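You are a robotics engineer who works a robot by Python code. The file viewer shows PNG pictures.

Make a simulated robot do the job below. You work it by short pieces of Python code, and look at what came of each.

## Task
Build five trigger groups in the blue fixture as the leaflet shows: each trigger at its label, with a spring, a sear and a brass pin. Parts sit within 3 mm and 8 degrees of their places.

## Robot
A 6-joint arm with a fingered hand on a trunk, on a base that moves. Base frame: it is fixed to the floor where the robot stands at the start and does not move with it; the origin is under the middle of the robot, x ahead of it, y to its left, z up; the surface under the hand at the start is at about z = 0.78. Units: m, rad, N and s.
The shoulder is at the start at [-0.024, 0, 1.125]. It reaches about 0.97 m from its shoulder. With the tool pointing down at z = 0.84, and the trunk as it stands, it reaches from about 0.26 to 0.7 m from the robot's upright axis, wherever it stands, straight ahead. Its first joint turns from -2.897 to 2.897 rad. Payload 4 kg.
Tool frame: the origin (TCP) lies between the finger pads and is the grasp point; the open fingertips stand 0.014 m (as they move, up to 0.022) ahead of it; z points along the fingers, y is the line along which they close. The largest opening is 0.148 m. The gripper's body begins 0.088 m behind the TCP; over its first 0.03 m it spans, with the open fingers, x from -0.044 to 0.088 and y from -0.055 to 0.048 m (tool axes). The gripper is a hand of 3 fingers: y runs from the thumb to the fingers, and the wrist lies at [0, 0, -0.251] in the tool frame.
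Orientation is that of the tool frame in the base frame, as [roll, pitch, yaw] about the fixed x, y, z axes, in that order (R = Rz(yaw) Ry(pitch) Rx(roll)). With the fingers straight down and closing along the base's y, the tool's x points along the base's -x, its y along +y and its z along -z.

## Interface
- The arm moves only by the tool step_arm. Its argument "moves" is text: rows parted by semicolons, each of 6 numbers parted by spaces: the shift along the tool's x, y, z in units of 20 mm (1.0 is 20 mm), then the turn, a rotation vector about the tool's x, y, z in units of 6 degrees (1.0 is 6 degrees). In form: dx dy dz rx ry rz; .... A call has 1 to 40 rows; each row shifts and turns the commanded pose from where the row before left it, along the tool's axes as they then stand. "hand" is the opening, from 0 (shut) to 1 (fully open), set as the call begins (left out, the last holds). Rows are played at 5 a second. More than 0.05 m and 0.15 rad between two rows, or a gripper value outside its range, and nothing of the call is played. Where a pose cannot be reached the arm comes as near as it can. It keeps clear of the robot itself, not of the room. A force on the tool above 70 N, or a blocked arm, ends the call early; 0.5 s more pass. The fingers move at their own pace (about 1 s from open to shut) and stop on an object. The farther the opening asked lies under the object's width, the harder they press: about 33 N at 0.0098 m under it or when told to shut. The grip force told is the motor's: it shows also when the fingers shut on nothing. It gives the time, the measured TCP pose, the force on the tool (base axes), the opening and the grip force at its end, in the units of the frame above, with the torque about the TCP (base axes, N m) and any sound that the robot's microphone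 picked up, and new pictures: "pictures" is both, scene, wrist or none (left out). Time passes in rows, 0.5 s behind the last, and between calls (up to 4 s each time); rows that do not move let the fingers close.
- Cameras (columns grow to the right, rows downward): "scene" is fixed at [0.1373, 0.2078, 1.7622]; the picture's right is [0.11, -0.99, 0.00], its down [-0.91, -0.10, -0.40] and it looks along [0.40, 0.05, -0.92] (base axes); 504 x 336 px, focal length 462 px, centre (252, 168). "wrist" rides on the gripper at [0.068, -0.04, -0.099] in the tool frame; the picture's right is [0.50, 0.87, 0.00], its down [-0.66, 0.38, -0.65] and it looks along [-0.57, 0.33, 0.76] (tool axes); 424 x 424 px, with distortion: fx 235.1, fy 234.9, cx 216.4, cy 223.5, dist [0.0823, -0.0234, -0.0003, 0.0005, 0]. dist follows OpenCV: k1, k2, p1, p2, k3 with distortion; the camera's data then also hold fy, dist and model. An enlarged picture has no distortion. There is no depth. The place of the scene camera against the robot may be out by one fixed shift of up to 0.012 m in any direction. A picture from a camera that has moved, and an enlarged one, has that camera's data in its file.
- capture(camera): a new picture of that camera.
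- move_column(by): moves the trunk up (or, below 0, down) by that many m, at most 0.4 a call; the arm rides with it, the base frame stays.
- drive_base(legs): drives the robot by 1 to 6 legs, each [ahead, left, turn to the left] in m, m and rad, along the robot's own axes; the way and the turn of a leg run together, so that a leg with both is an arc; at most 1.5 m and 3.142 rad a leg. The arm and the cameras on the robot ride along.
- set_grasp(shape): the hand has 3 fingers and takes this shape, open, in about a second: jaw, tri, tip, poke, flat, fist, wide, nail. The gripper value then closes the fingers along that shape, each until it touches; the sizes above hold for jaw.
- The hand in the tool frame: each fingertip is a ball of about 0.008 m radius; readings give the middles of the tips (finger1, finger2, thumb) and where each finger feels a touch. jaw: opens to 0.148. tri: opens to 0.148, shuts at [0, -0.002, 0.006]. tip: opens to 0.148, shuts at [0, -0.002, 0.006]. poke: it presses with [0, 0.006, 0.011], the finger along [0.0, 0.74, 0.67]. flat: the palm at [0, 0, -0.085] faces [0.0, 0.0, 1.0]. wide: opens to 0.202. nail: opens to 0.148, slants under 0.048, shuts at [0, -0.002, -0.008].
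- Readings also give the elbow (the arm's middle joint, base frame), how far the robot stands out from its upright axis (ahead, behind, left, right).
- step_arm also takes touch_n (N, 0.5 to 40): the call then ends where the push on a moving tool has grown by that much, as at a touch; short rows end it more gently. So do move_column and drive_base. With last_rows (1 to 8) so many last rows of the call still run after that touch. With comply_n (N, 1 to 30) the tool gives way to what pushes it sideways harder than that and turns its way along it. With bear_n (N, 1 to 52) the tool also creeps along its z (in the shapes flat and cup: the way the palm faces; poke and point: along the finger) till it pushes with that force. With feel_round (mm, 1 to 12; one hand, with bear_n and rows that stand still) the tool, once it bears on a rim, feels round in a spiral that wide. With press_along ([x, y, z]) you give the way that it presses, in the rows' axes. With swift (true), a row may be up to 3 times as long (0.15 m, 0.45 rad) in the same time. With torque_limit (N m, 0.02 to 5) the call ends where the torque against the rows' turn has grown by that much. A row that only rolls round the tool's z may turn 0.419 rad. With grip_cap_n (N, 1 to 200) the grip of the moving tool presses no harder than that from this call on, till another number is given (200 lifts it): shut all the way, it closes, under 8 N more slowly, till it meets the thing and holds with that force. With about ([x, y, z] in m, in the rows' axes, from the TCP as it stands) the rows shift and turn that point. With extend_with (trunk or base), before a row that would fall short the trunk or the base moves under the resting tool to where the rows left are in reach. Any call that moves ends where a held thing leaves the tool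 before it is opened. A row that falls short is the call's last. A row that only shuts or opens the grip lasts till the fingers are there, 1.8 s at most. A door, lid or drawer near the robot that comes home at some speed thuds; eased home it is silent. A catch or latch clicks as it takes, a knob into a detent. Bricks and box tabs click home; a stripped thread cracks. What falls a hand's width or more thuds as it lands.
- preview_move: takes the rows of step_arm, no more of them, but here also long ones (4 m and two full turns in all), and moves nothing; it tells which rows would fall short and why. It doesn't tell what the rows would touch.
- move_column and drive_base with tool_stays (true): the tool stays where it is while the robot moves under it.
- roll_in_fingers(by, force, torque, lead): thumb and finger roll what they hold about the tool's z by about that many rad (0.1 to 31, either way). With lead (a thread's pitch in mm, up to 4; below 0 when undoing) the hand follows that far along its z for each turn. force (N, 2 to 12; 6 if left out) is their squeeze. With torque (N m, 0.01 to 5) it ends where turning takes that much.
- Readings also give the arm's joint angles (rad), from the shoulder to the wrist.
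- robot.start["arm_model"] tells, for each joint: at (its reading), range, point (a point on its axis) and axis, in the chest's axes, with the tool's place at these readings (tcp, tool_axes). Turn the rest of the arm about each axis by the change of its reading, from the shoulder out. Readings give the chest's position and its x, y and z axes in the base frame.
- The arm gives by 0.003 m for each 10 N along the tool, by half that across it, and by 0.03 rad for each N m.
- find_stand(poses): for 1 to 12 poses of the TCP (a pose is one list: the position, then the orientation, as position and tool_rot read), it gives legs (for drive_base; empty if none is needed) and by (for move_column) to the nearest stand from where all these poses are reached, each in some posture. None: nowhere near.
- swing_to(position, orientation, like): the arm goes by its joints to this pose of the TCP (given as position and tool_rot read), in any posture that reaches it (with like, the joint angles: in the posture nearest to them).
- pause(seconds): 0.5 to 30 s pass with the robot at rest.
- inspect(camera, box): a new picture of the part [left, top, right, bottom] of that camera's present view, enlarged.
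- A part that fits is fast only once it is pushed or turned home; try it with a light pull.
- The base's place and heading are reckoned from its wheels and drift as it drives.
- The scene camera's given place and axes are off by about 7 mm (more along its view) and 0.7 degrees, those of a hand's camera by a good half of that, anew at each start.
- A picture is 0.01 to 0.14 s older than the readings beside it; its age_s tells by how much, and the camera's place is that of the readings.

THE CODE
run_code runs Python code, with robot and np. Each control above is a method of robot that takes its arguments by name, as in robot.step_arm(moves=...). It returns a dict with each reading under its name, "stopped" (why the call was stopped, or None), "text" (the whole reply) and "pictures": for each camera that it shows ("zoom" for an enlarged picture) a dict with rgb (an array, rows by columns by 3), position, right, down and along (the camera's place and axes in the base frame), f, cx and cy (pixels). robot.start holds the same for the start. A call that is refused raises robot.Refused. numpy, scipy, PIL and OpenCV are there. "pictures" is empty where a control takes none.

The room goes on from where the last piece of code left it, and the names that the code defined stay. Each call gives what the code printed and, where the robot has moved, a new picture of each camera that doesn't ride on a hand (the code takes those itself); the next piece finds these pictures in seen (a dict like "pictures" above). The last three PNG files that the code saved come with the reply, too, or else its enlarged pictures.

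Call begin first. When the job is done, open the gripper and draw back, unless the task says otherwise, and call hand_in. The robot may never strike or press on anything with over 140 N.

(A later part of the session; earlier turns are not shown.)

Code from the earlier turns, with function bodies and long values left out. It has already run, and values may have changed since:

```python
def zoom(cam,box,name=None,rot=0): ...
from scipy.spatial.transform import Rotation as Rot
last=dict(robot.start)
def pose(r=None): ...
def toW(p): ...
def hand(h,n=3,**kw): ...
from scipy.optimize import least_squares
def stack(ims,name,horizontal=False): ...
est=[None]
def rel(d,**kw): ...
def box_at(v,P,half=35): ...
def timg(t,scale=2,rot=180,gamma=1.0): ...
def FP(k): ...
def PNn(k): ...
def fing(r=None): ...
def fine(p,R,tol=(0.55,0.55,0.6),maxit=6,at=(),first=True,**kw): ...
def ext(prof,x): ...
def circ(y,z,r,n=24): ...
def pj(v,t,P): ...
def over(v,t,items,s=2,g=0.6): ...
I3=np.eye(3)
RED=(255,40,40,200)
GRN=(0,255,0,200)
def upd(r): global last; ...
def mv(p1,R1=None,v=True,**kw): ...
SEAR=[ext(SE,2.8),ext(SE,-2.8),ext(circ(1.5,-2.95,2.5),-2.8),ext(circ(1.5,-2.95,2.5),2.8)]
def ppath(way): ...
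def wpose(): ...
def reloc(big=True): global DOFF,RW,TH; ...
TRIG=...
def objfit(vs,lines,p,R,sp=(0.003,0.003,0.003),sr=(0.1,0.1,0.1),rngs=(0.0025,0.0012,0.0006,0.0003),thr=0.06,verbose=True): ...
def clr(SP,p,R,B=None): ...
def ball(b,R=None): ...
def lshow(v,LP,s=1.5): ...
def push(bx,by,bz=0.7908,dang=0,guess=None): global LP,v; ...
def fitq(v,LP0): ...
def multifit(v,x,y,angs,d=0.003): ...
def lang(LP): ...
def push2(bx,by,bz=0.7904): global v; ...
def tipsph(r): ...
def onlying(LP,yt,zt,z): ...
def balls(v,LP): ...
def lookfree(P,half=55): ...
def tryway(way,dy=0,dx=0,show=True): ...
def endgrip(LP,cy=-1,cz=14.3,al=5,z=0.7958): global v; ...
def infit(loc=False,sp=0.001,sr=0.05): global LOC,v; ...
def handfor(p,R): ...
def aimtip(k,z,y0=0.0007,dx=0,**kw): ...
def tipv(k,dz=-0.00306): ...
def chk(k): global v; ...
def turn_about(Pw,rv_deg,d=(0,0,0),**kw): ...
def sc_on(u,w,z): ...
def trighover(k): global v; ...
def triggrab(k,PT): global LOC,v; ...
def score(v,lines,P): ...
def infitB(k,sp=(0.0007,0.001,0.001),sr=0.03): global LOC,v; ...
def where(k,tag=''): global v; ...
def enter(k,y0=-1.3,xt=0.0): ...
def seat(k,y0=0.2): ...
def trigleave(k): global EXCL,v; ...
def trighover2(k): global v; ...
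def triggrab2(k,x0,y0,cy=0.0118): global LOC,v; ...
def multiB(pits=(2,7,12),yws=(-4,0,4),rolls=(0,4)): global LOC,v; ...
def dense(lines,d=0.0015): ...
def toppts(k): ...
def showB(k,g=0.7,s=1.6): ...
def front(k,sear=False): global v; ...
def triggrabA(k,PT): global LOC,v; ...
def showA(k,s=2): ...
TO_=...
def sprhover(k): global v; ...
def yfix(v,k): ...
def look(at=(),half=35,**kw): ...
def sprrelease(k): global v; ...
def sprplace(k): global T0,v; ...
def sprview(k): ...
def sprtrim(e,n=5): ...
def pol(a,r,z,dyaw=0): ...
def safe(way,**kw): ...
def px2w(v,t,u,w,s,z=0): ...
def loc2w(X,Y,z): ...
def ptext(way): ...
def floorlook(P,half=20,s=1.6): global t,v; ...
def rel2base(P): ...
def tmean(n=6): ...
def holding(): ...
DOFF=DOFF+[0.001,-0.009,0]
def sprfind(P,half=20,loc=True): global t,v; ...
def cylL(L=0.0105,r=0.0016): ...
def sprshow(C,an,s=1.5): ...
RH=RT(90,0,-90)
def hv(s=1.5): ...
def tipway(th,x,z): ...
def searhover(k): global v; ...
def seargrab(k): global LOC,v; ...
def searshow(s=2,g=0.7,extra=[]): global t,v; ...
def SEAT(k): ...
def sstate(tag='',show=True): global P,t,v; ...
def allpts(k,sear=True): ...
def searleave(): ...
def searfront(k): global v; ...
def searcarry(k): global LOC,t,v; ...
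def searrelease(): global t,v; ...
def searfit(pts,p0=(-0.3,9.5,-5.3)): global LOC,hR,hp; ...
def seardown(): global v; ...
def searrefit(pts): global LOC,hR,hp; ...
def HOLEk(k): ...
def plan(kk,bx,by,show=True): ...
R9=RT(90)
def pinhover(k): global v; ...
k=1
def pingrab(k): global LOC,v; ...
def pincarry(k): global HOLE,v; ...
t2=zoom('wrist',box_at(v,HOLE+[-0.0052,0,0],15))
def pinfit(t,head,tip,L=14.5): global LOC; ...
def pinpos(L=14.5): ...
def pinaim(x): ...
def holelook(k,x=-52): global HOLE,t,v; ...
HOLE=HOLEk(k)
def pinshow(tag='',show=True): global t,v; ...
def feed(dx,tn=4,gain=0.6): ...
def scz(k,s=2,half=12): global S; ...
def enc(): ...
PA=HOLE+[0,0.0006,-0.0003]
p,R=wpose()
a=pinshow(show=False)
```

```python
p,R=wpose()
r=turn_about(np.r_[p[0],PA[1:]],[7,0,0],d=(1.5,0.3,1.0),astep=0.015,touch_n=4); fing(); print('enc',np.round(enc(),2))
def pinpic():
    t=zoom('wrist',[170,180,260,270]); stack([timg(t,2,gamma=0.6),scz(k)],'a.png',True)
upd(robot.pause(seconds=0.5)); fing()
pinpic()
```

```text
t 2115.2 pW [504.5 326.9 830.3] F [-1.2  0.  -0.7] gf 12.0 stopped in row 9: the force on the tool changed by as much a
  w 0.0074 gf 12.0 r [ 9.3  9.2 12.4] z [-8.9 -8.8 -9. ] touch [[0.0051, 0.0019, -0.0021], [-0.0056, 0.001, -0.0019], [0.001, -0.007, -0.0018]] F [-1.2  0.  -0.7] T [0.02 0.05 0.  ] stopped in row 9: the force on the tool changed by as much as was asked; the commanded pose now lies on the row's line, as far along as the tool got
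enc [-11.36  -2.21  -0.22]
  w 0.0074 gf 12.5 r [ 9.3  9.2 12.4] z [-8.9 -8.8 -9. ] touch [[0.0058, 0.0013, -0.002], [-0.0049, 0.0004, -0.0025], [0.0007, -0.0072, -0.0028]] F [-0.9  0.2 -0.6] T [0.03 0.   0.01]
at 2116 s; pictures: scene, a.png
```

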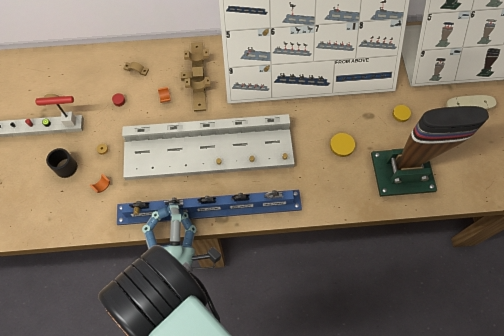

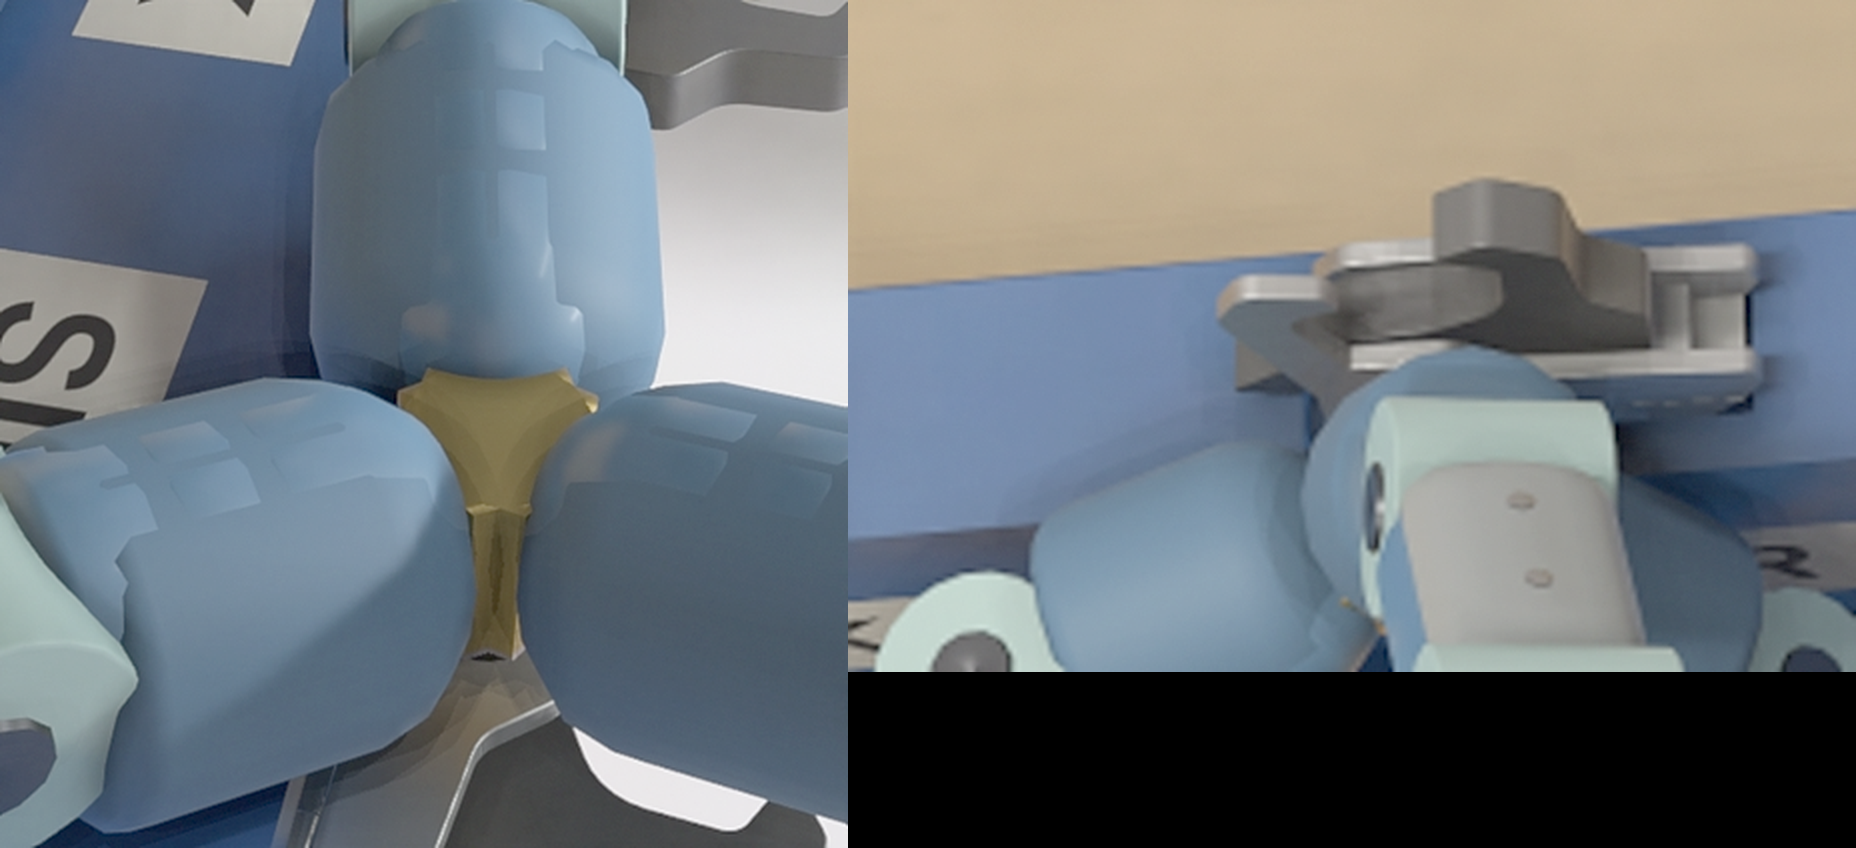

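```python
r=rel([0.8,0.4,-0.7],step=0.0004,touch_n=4,v=False); upd(robot.pause(seconds=0.5)); fing(); print('enc',np.round(enc(),2))
pinpic()
```

```text
w 0.0075 gf 11.7 r [ 9.3  9.2 12.4] z [-8.9 -8.8 -9. ] touch [[0.0046, 0.0024, -0.0024], [-0.0049, 0.0013, -0.0018], [0.0014, -0.0072, -0.0022]] F [-2.8 -0.4  1. ] T [ 0.03 -0.03  0.01] 
enc [-10.05  -0.34  -0.62]
at 2117 s; pictures: scene, a.png
```

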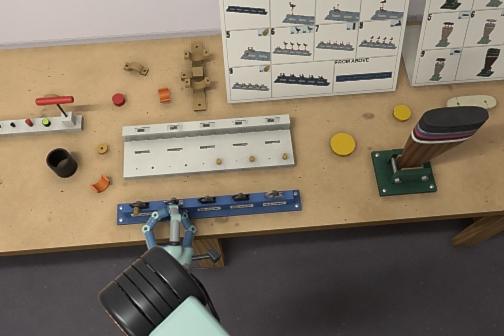

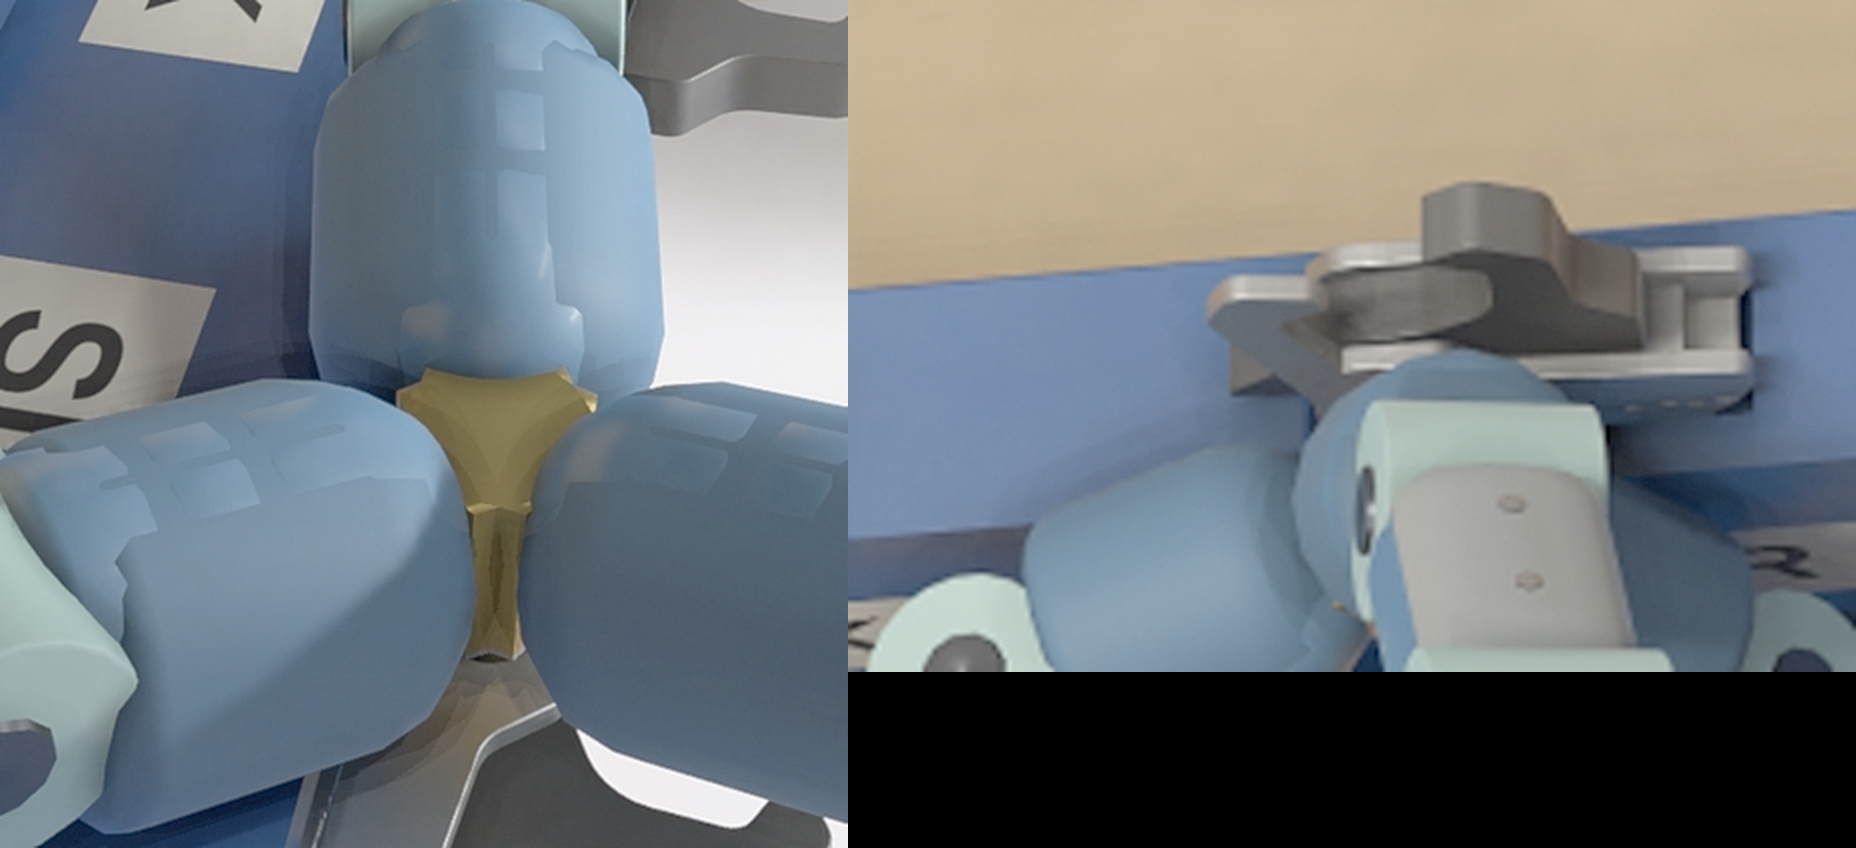

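```python
r=rel([-1.8,0,-0.2],step=0.0005,v=False); fing(); print('enc',np.round(enc(),2))
hand(0.14,n=4); fing()
r=rel([-25,0,0],step=0.003,touch_n=3,v=False); fing()
est[0]=None
mv(HOLE+[-0.045,0,0],RH,v=False,astep=0.05)
v=look(at=[FP(k)+[-0.008,0.002,0.012]],half=45); t=v['tiles'][-1]
stack([over(v,t,[([TRIG[0]],FP(k)+TO_[k],I3,GRN)],s=2,g=0.6),scz(k)],'a.png',True)
```

```text
w 0.0075 gf 12.2 r [ 9.3  9.2 12.4] z [-8.9 -8.8 -9. ] touch [[0.0046, 0.0024, -0.0024], [-0.0051, 0.0016, -0.0026], [0.0009, -0.0073, -0.0024]] F [-0.1 -0.3  2.5] T [-0.01 -0.02  0.  ] 
enc [-11.14   0.3   -0.42]
  w 0.0202 gf 0.0 r [17.9 17.2 18.9] z [-7.5 -7.9 -8.1] touch [[0.053, 0.0367, -0.0423], None, None] F [0.9 1.6 4.6] T [-0.27  0.25 -0.02] 
t 2120.7 pW [501.4 329.3 834.1] F [-0.7  0.4  5.4] gf 0.0 stopped in row 4: the force on the tool changed by as much a
  w 0.0218 gf 0.0 r [22.4 17.2 18.9] z [-7.2 -7.9 -8.1] touch [[0.0555, 0.0401, -0.0444], None, None] F [-0.7  0.4  5.4] T [-0.16  0.26 -0.05] stopped in row 4: the force on the tool changed by as much as was asked; the commanded pose now lies on the row's line, as far along as the tool got
look: TCP [471.35 328.95 828.65] corr [ 0.3  0.6  0.3 -0.5 -0.6  1.2] edges (266, 0.92)
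at 2123 s; pictures: scene, a.png
```

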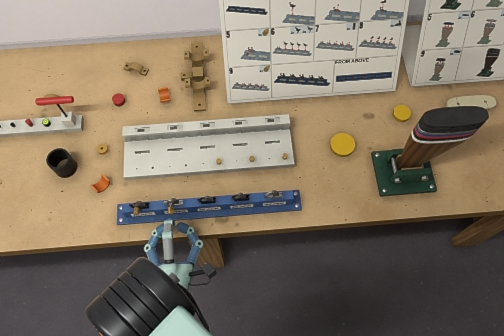

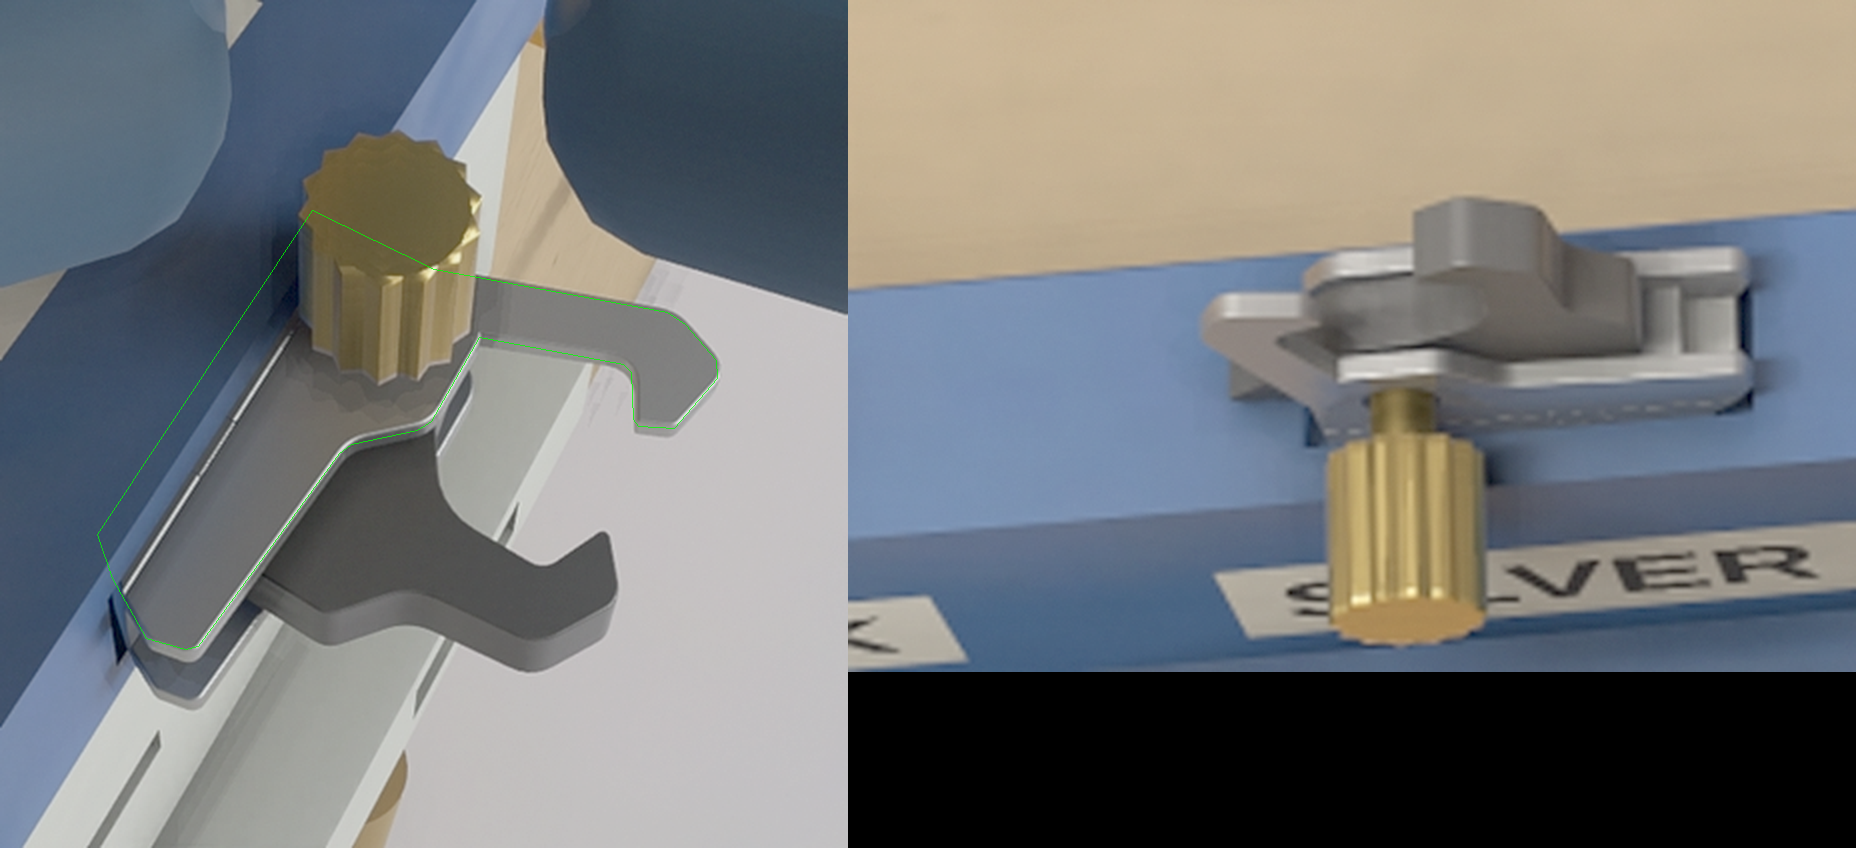

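```python
def headpos(t,uv,x):
    def f(q): return (424-pj(v,t,np.array([[HOLE[0]+x/1000,q[0],q[1]]]))[0])*2-np.array(uv)
    q=least_squares(f,HOLE[1:],x_scale=1e-3).x; return np.r_[HOLE[0]+x/1000,q]
HP=headpos(t,(391,205),-21.7); print(np.round((HP-HOLE)*1000,2))
Pt=objfit(v,[TRIG[0][1:-1]],FP(k)+TO_[k],I3,sp=(0.0004,0.002,0.0003),sr=(0.03,0.01,0.02)); print(np.round((Pt[0]-FP(k))*1000,2))
hand(0.02,n=4,grip_cap_n=8); fing(); print(np.array(last['fingertips'])*1000)
```

```text
[-21.7    0.54  -0.22]
fit shift [-0.06  0.21 -0.06] turn [-0.1 -0.2 -0.1] n 88 / 101 inl 0.8
[-0.13 -0.93 -0.06]
  w 0.003 gf 0.0 r [8.5 9.3 8.3] z [-8.5 -8.  -8.3] touch None F [-0.1 -0.1 -0. ] T [ 0.04  0.03 -0.01] 
[[ 7.7  3.6 -8.5]
 [-7.8  5.1 -8. ]
 [-0.8 -8.3 -8.3]]
at 2124 s; pictures: scene
```

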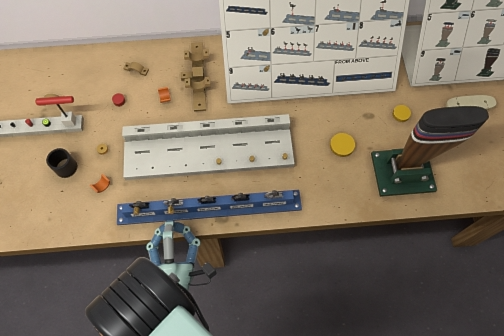

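```python
TP=HP+[0,-0.0006,-0.0087]
r=mv(np.r_[HOLE[0]-0.030,TP[1:]],RH,v=False,step=0.002,touch_n=3); fing()
assert not r['stopped']
v=fine(np.r_[HOLE[0]-0.026,TP[1:]],RH,tol=(1.5,0.6,0.6),maxit=4,touch_n=3)
r=rel([6,0,0],step=0.0007,touch_n=2.5,v=False); fing(); print('enc',np.round(enc(),2))
pinpic()
```

```text
w 0.0031 gf 0.1 r [8.5 9.3 9.5] z [-8.5 -8.  -7.1] touch None F [ 0.1 -0.  -1.2] T [-0.01  0.    0.  ] 
  err [-1.72  0.42 -0.58] [-4.6 -0.5  4.2] 246 F [ 0.  -0.8 -0.3]
  err [ 1.07 -0.13 -0.63] [-4.3 -1.   4.8] 250 F [ 0.2 -0.1 -0.3]
  err [0.56 0.46 0.07] [-4.4 -0.4  4.4] 202 F [ 0.3 -0.3 -0.2]
t 2132.3 pW [493.7 328.2 822.5] F [-2.   1.   0.4] gf 0.1 stopped in row 9: the force on the tool changed by as much a
  w 0.0029 gf 0.1 r [8.5 9.3 9.4] z [-8.5 -8.  -7.9] touch [None, None, [0.0012, -0.0064, -0.0004]] F [-2.   1.   0.4] T [-0.03 -0.04 -0.01] stopped in row 9: the force on the tool changed by as much as was asked; the commanded pose now lies on the row's line, as far along as the tool got
enc [-22.11  -0.89  -8.02]
at 2132 s; pictures: scene, a.png
```

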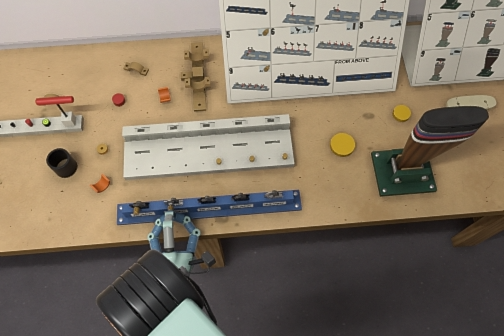

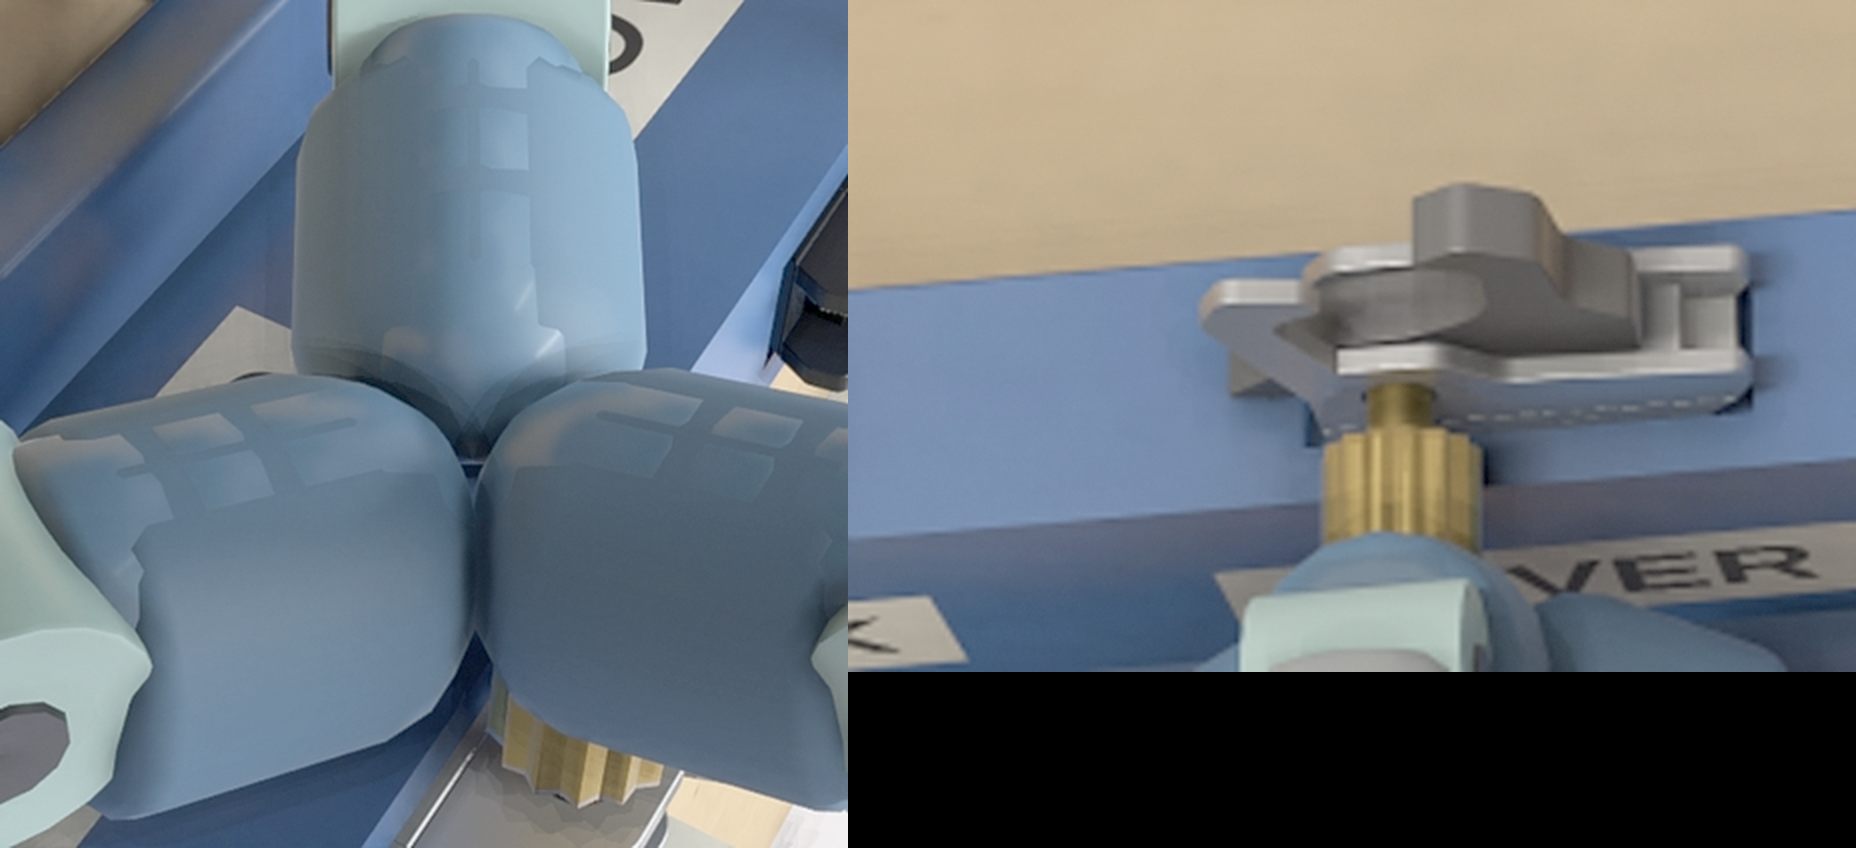

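```python
r=rel([4.5,0,0],step=0.0005,touch_n=7,v=False); fing(); print('enc',np.round(enc(),2))
pinpic()
```

```text
w 0.0032 gf 0.0 r [8.5 9.3 9.4] z [-8.5 -8.  -7.9] touch [None, None, [0.0007, -0.0071, 0.0]] F [-5.1 -1.3 -0.3] T [ 0.01 -0.03 -0.04] 
enc [-19.52  -0.71  -7.92]
at 2134 s; pictures: scene, a.png
```

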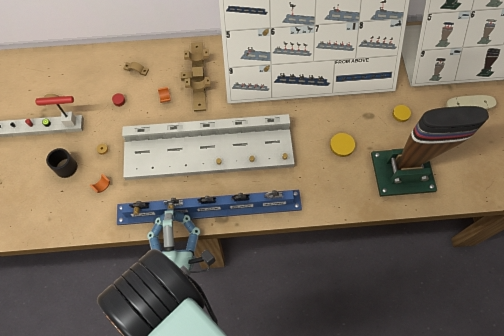

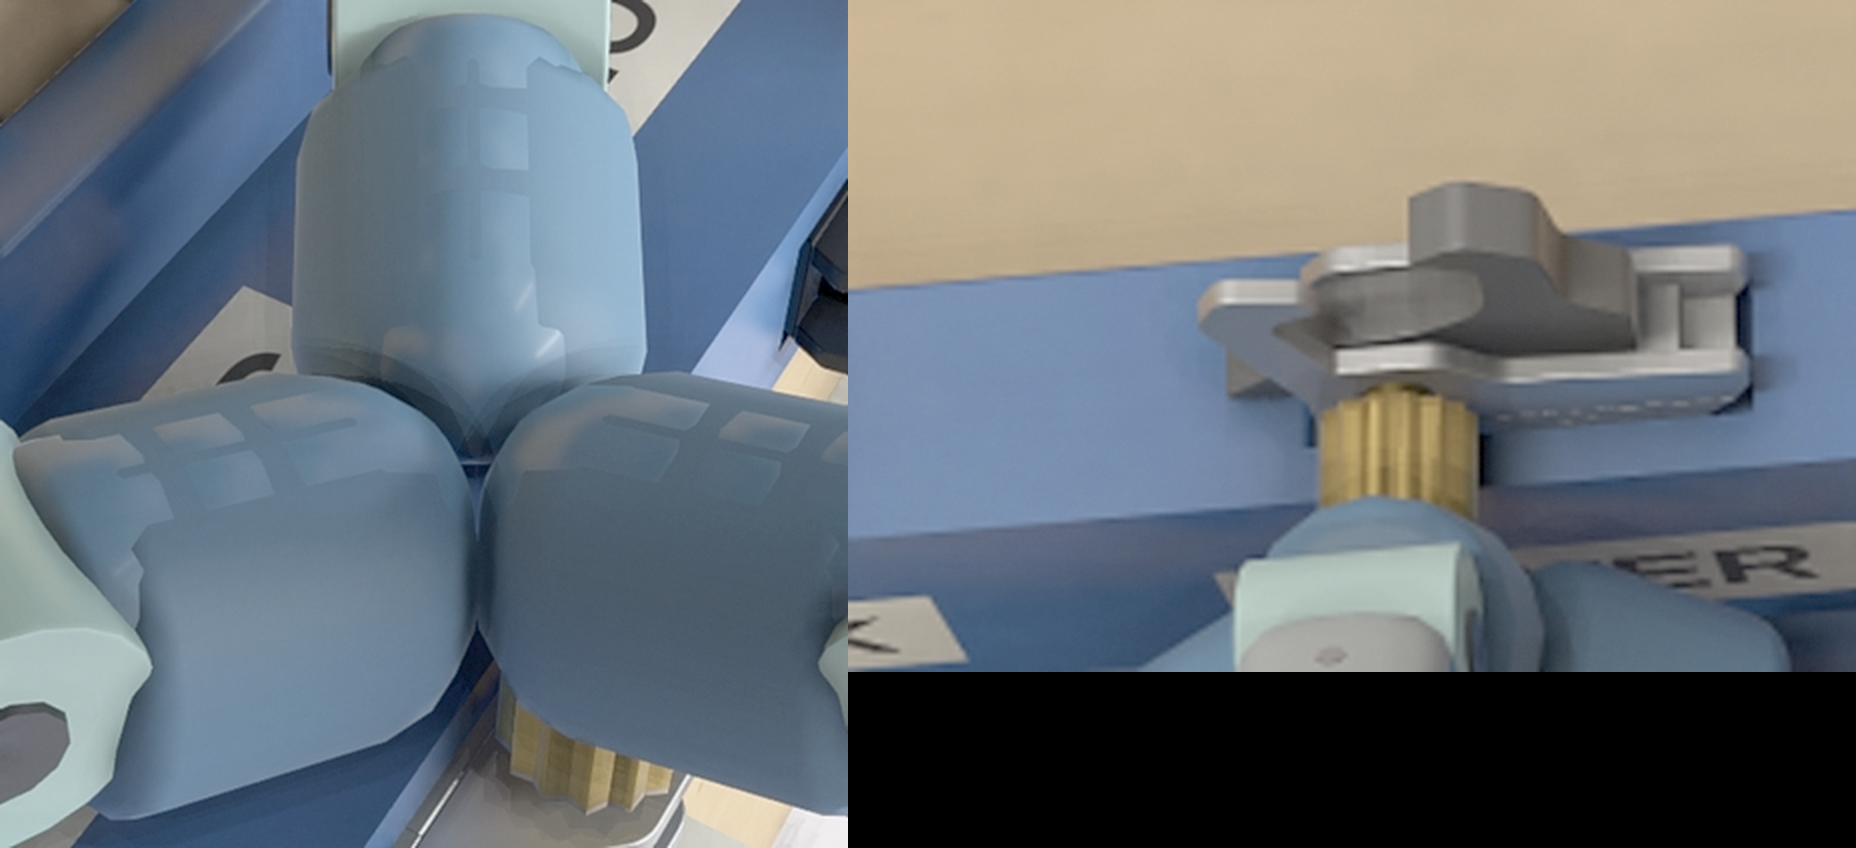

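```python
r=rel([3.0,0,0],step=0.0005,touch_n=6,v=False); fing(); print('enc',np.round(enc(),2))
pinpic()
```

```text
** 2135.9 heard: snap
  w 0.0037 gf 0.1 r [8.5 9.3 9.4] z [-8.5 -8.  -7.9] touch [None, None, [0.0001, -0.0079, -0.0013]] F [-8.8 -0.9 -0.1] T [ 0.03 -0.04  0.05] 
enc [-16.85  -0.14  -8.42]
at 2136 s; pictures: scene, a.png
```

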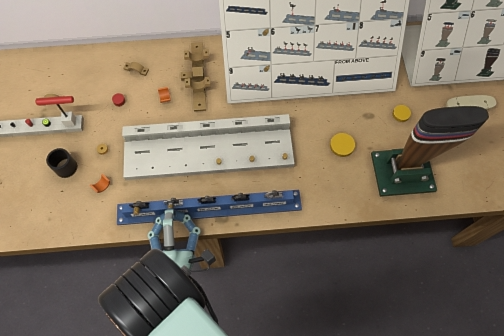

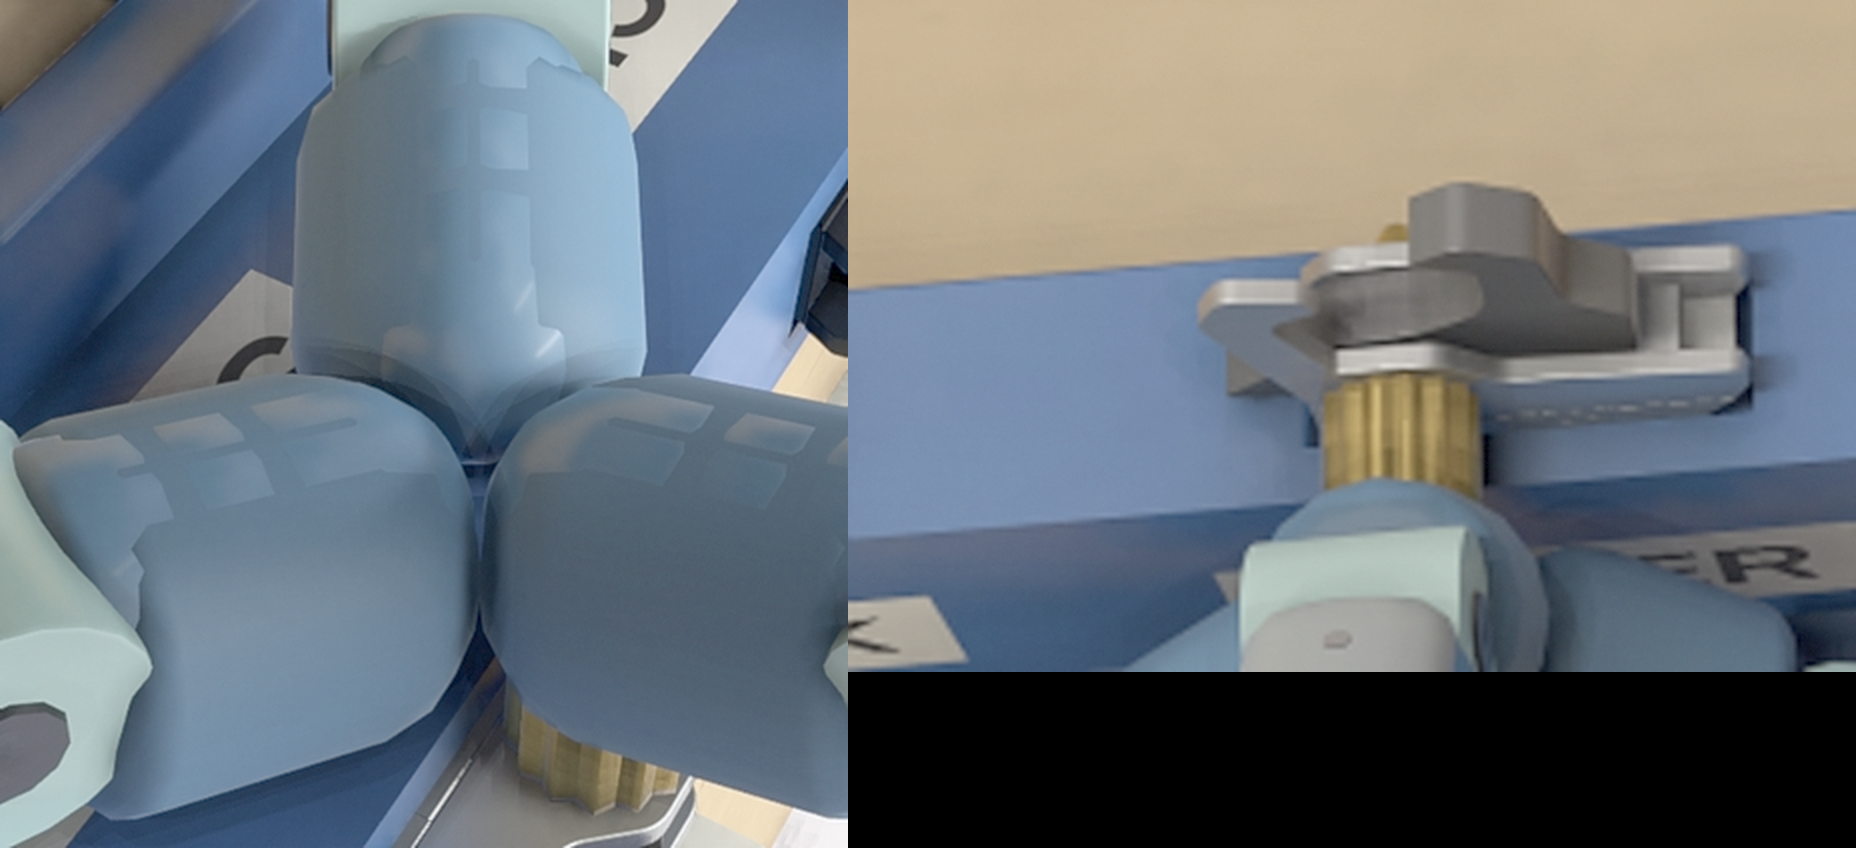

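```python
def pinback():
    global v,t
    r=rel([-6,0,0],step=0.0007,v=False); r=rel([-22,0,0],step=0.004,v=False)
    est[0]=None; mv(HOLE+[-0.050,0,0.0],RH,v=False,step=0.005)
    v=look(at=[FP(k)+[-0.008,0.002,0.012]],half=45); t=v['tiles'][-1]
    Pt=objfit(v,[TRIG[0][1:-1]],FP(k)+TO_[k],I3,sp=(0.0004,0.002,0.0005),sr=(0.03,0.03,0.02)); print(np.round((Pt[0]-FP(k))*1000,2))
    stack([over(v,t,[([TRIG[0]],*Pt,GRN)],s=2,g=0.6),scz(k)],'b.png',True)
pinback()
def holelook(k,x=-52):
    global v,t,t2,HOLE
    mv(HOLEk(k)+[x/1000,-0.0015,-0.0005],RH,v=False,step=0.012)
    v=look(at=[FP(k)+[-0.005,0.002,0.012]],half=40,verbose=False); t=v['tiles'][-1]
    Pt=objfit(v,[TRIG[0][1:-1],TRIG[4]],FP(k)+TO_[k],I3,sp=(0.0003,0.002,0.0003),sr=(0.03,0.01,0.02),verbose=False)
    Ps=(Pt[0]+[0,0.0079,0.00935],I3)
    print(k,v['q'],'trig',np.round((Pt[0]-FP(k))*1000,2),np.round(np.degrees(Rot.from_matrix(Pt[1]).as_rotvec()),1))
    ht=Pt[0]+Pt[1]@[0,0.0094,0.00635]; t2=zoom('wrist',box_at(v,ht+[-0.0052,0,0],15))
    stack([over(v,t,[([TRIG[0],TRIG[4]],*Pt,GRN),([SEAR[1]],*Ps,RED)],s=2,g=0.5),over(v,t2,[([ext(circ(0,0,2.85),-5.2)],ht,I3,GRN),([ext(circ(0,0,2.85),-2.8)],ht,I3,RED)],s=2,g=0.4)],'a.png',True)
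    return Pt
Pt=holelook(2)
```

```text
look: TCP [464.56 329.53 831.55] corr [0.5 0.9 0.6 0.6 0.9 1.5] edges (264, 0.91)
fit shift [-0.07  0.29 -0.03] turn [ 0.1 -0.6 -0.1] n 89 / 101 inl 0.89
[-0.14 -0.84 -0.03]
2 (267, 0.89) trig [ 0.01 -0.56 -0.04] [ 0.7 -0.2  1.2]
at 2143 s; pictures: scene, b.png, a.png
```

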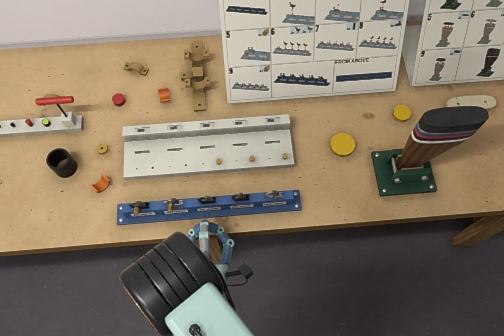

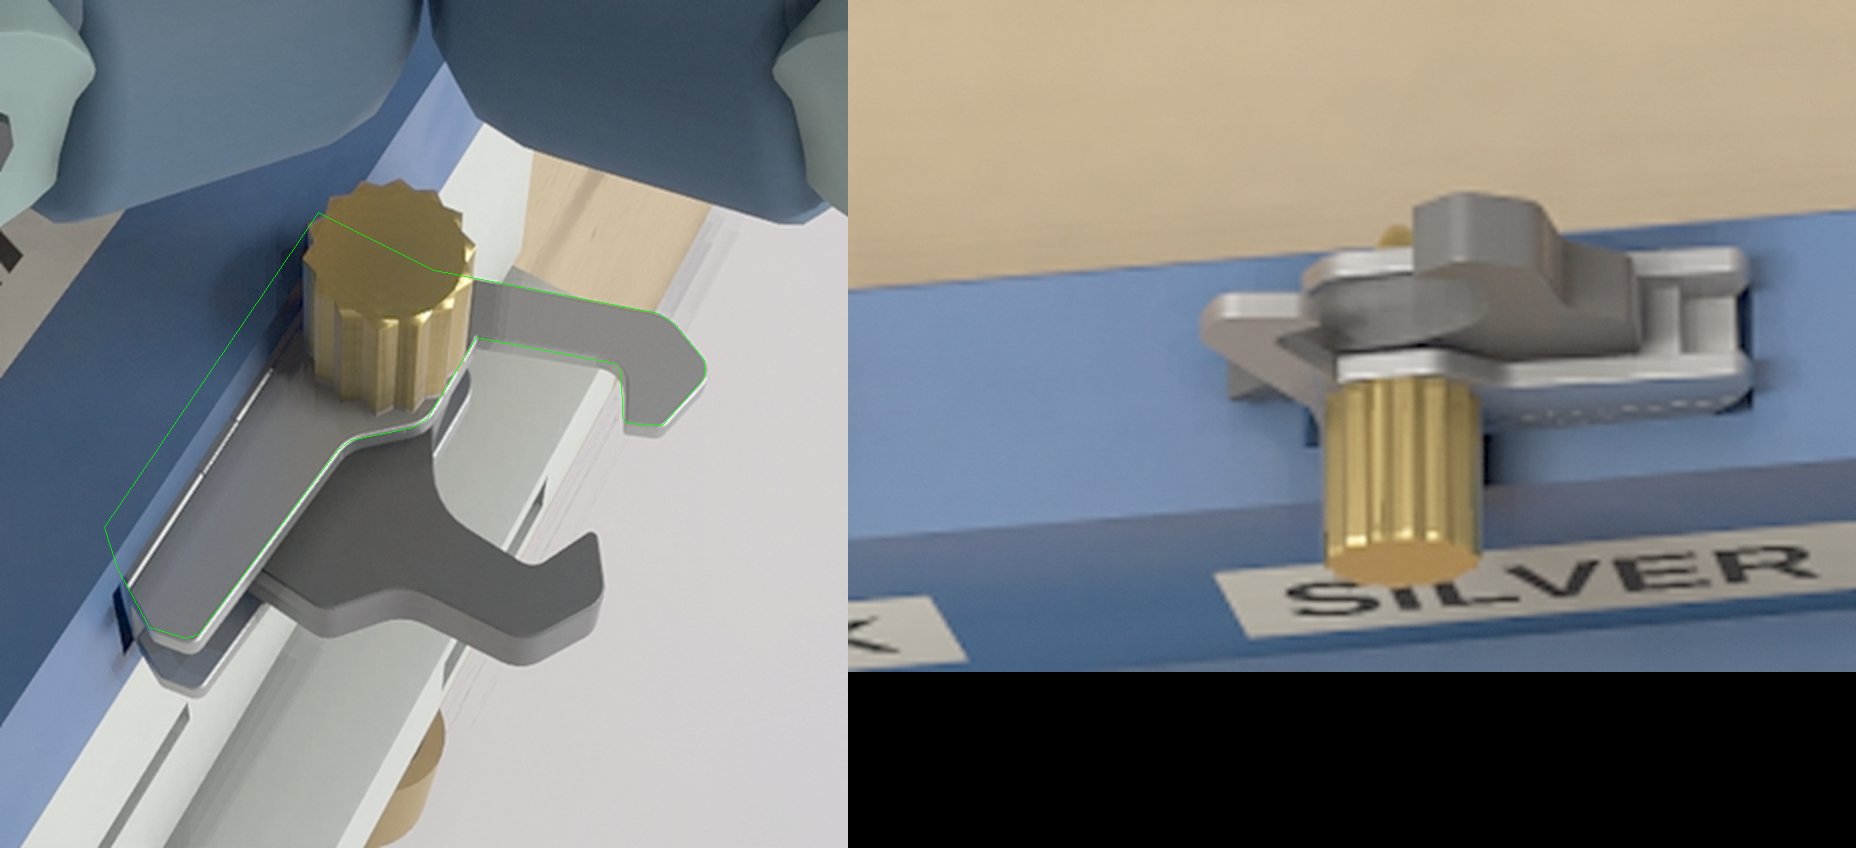

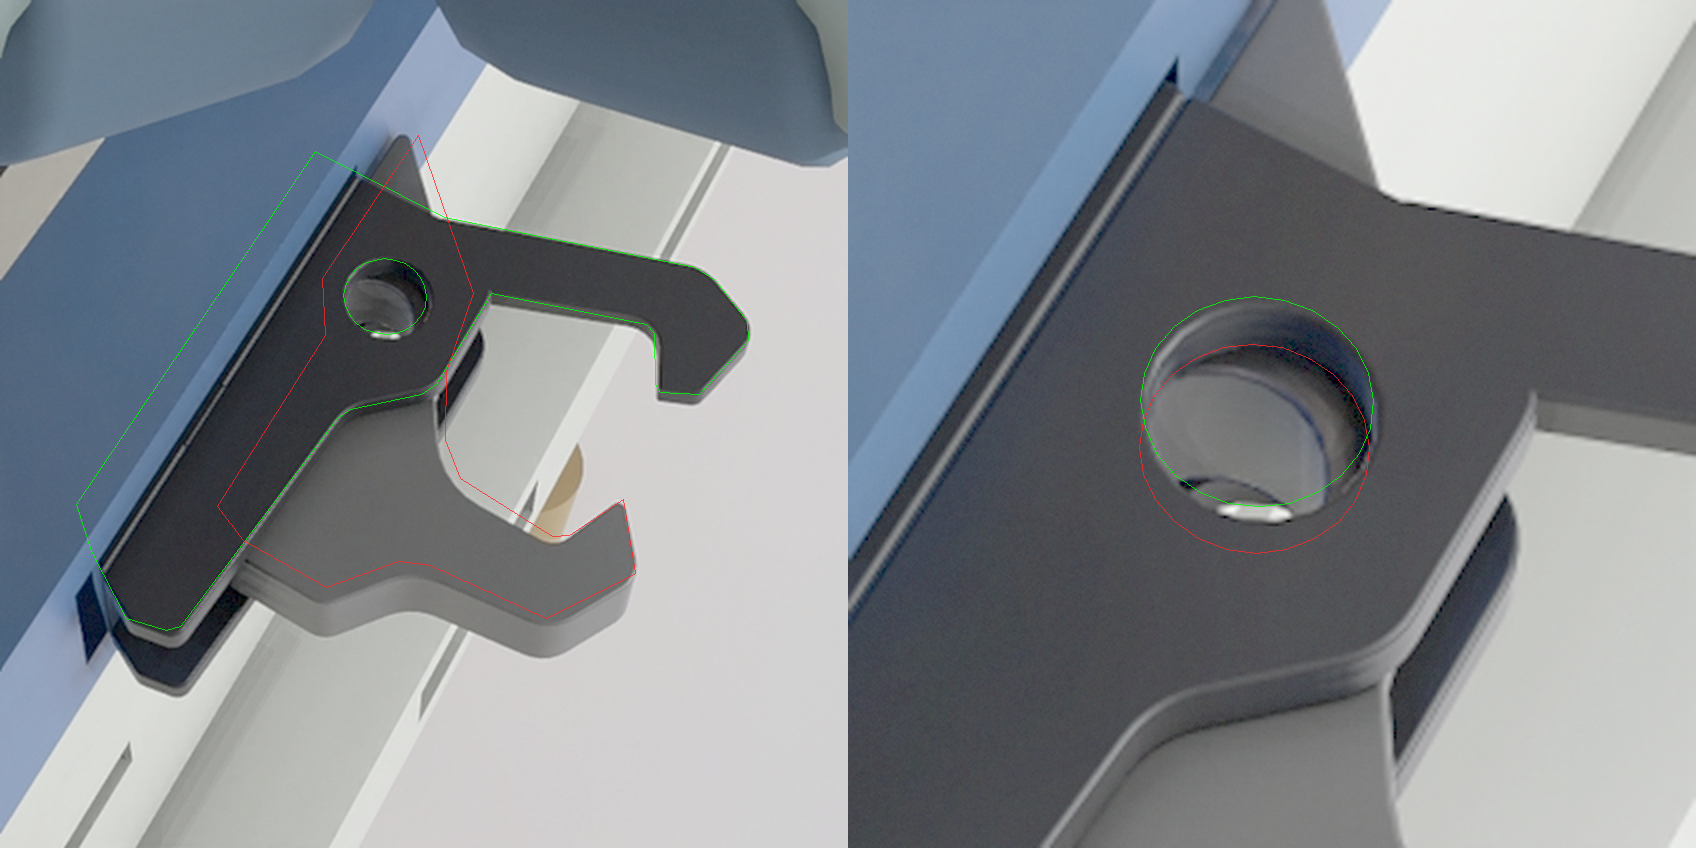

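```python
def pinreturn(k):
    p,R=wpose(); G=PNn(k)+[0,0,0.0022]
    mv([HOLEk(k)[0]-0.06,p[1],p[2]+0.005],RH,v=False)
    way=[(np.r_[HOLEk(k)[0]-0.06,p[1],HOLEk(k)[2]+0.09],RH),(G+[0,0,0.10],R9)]
    s=ppath(way); print(s)
    if not s.startswith('every'): raise RuntimeError('reach')
    r=mv(*way[0],v=False); assert not r['stopped']
    r=mv(*way[1],v=False,astep=0.05); assert not r['stopped']; print(last['joint angles'])
    look()
k=2
pinreturn(k)
stack(pinhover(k),'a.png',True)
```

```text
every row is in reach
[-0.248, 0.881, 0.0, 1.079, -0.038, 1.047, -2.869]
look: TCP [616.46 222.44 900.7 ] corr [0.7 1.6 0.4 0.5 0.3 0.4] edges (418, 0.94)
every row is in reach
  w 0.0213 gf 0.0 r [18.4 18.5 19.2] z [-8.5 -7.5 -7.7] touch None F [ 0.5 -0.1 -0.5] T [0.02 0.01 0.  ] 
look: TCP [617.74 222.53 823.87] corr [ 0.5  2.3  0.2  0.5 -0.5 -0.7] edges (290, 0.98)
at 2156 s; pictures: scene, a.png
```

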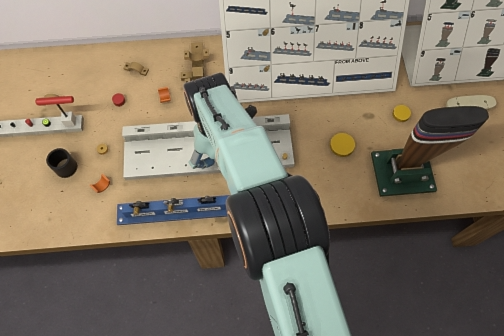

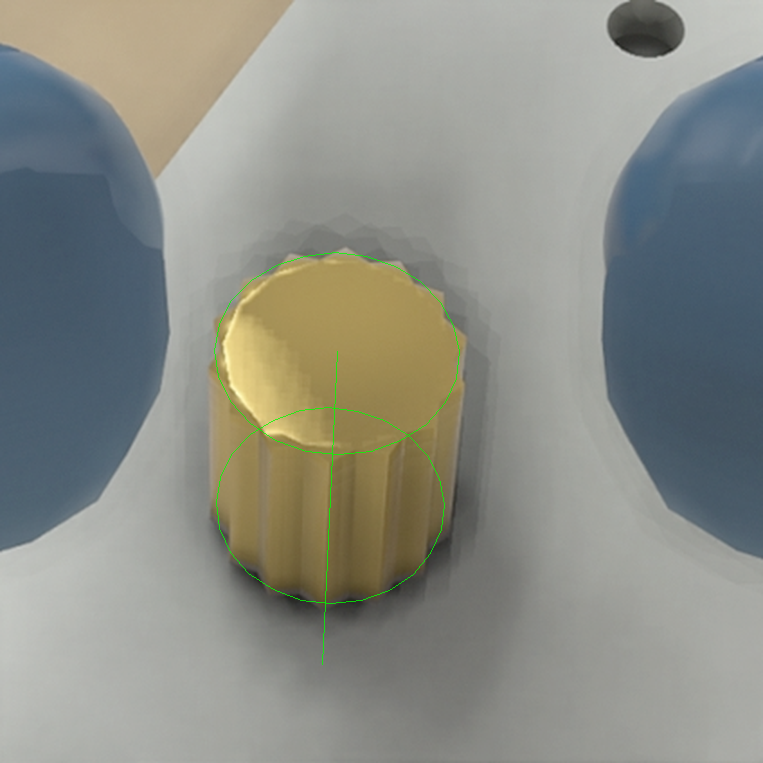

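```python
ims=pingrab(k); stack(ims,'a.png',True)
mv(PNn(k)+[0,0,0.092],R9,v=False,step=0.015)
v=reloc(False)
stack(ims,'a.png',True)
```

```text
err [0.01 0.12 0.82] [ 1.  -4.7 -3.9] 249 F [0.  0.1 0.1]
  err [-0.64 -0.74  1.02] [ 1.1 -4.7 -3.9] 214 F [-0.4  0.3  0. ]
  err [-0.59  0.28 -0.47] [ 1.1 -4.6 -3.9] 205 F [ 0.1  0.1 -0.1]
  err [ 0.42  0.15 -0.48] [ 1.  -4.6 -3.9] 206 F [-0.   0.  -0.2]
TCP-pin [0.42 0.15 1.72]
  w 0.0087 gf 12.5 r [11.5 11.7 11.2] z [-8.9 -8.5 -9.3] touch [[0.0053, 0.0029, -0.0083], [-0.0049, 0.0036, -0.008], [-0.0002, -0.0066, -0.009]] F [0.1 0.  0.2] T [0.   0.01 0.02] 
  w 0.009 gf 11.9 r [11.5 11.7 11.2] z [-8.9 -8.5 -9.3] touch [[0.005, 0.0029, -0.0086], [-0.0054, 0.0028, -0.0086], [0.0007, -0.0064, -0.0084]] F [0.2 0.1 0.4] T [-0.02 -0.02  0.  ] 
  w 0.0091 gf 11.6 r [11.5 11.1 11.2] z [-8.9 -8.6 -9.3] touch [[0.0054, 0.0025, -0.0078], [-0.0049, 0.0031, -0.0075], [-0.0008, -0.0058, -0.0082]] F [-0.2 -0.3 -0.1] T [-0.01 -0.01  0.01] 
look: TCP [615.52 222.57 890.6 ] corr [ 0.6  1.7  0.5  0.2 -0.9  0.1] edges (362, 0.99)
TH 0.2051819627286873 DOFF [0.0051 4.9178 0.5335] base [ 0.0068  0.0625 -0.0012]
at 2169 s; pictures: scene, a.png
```

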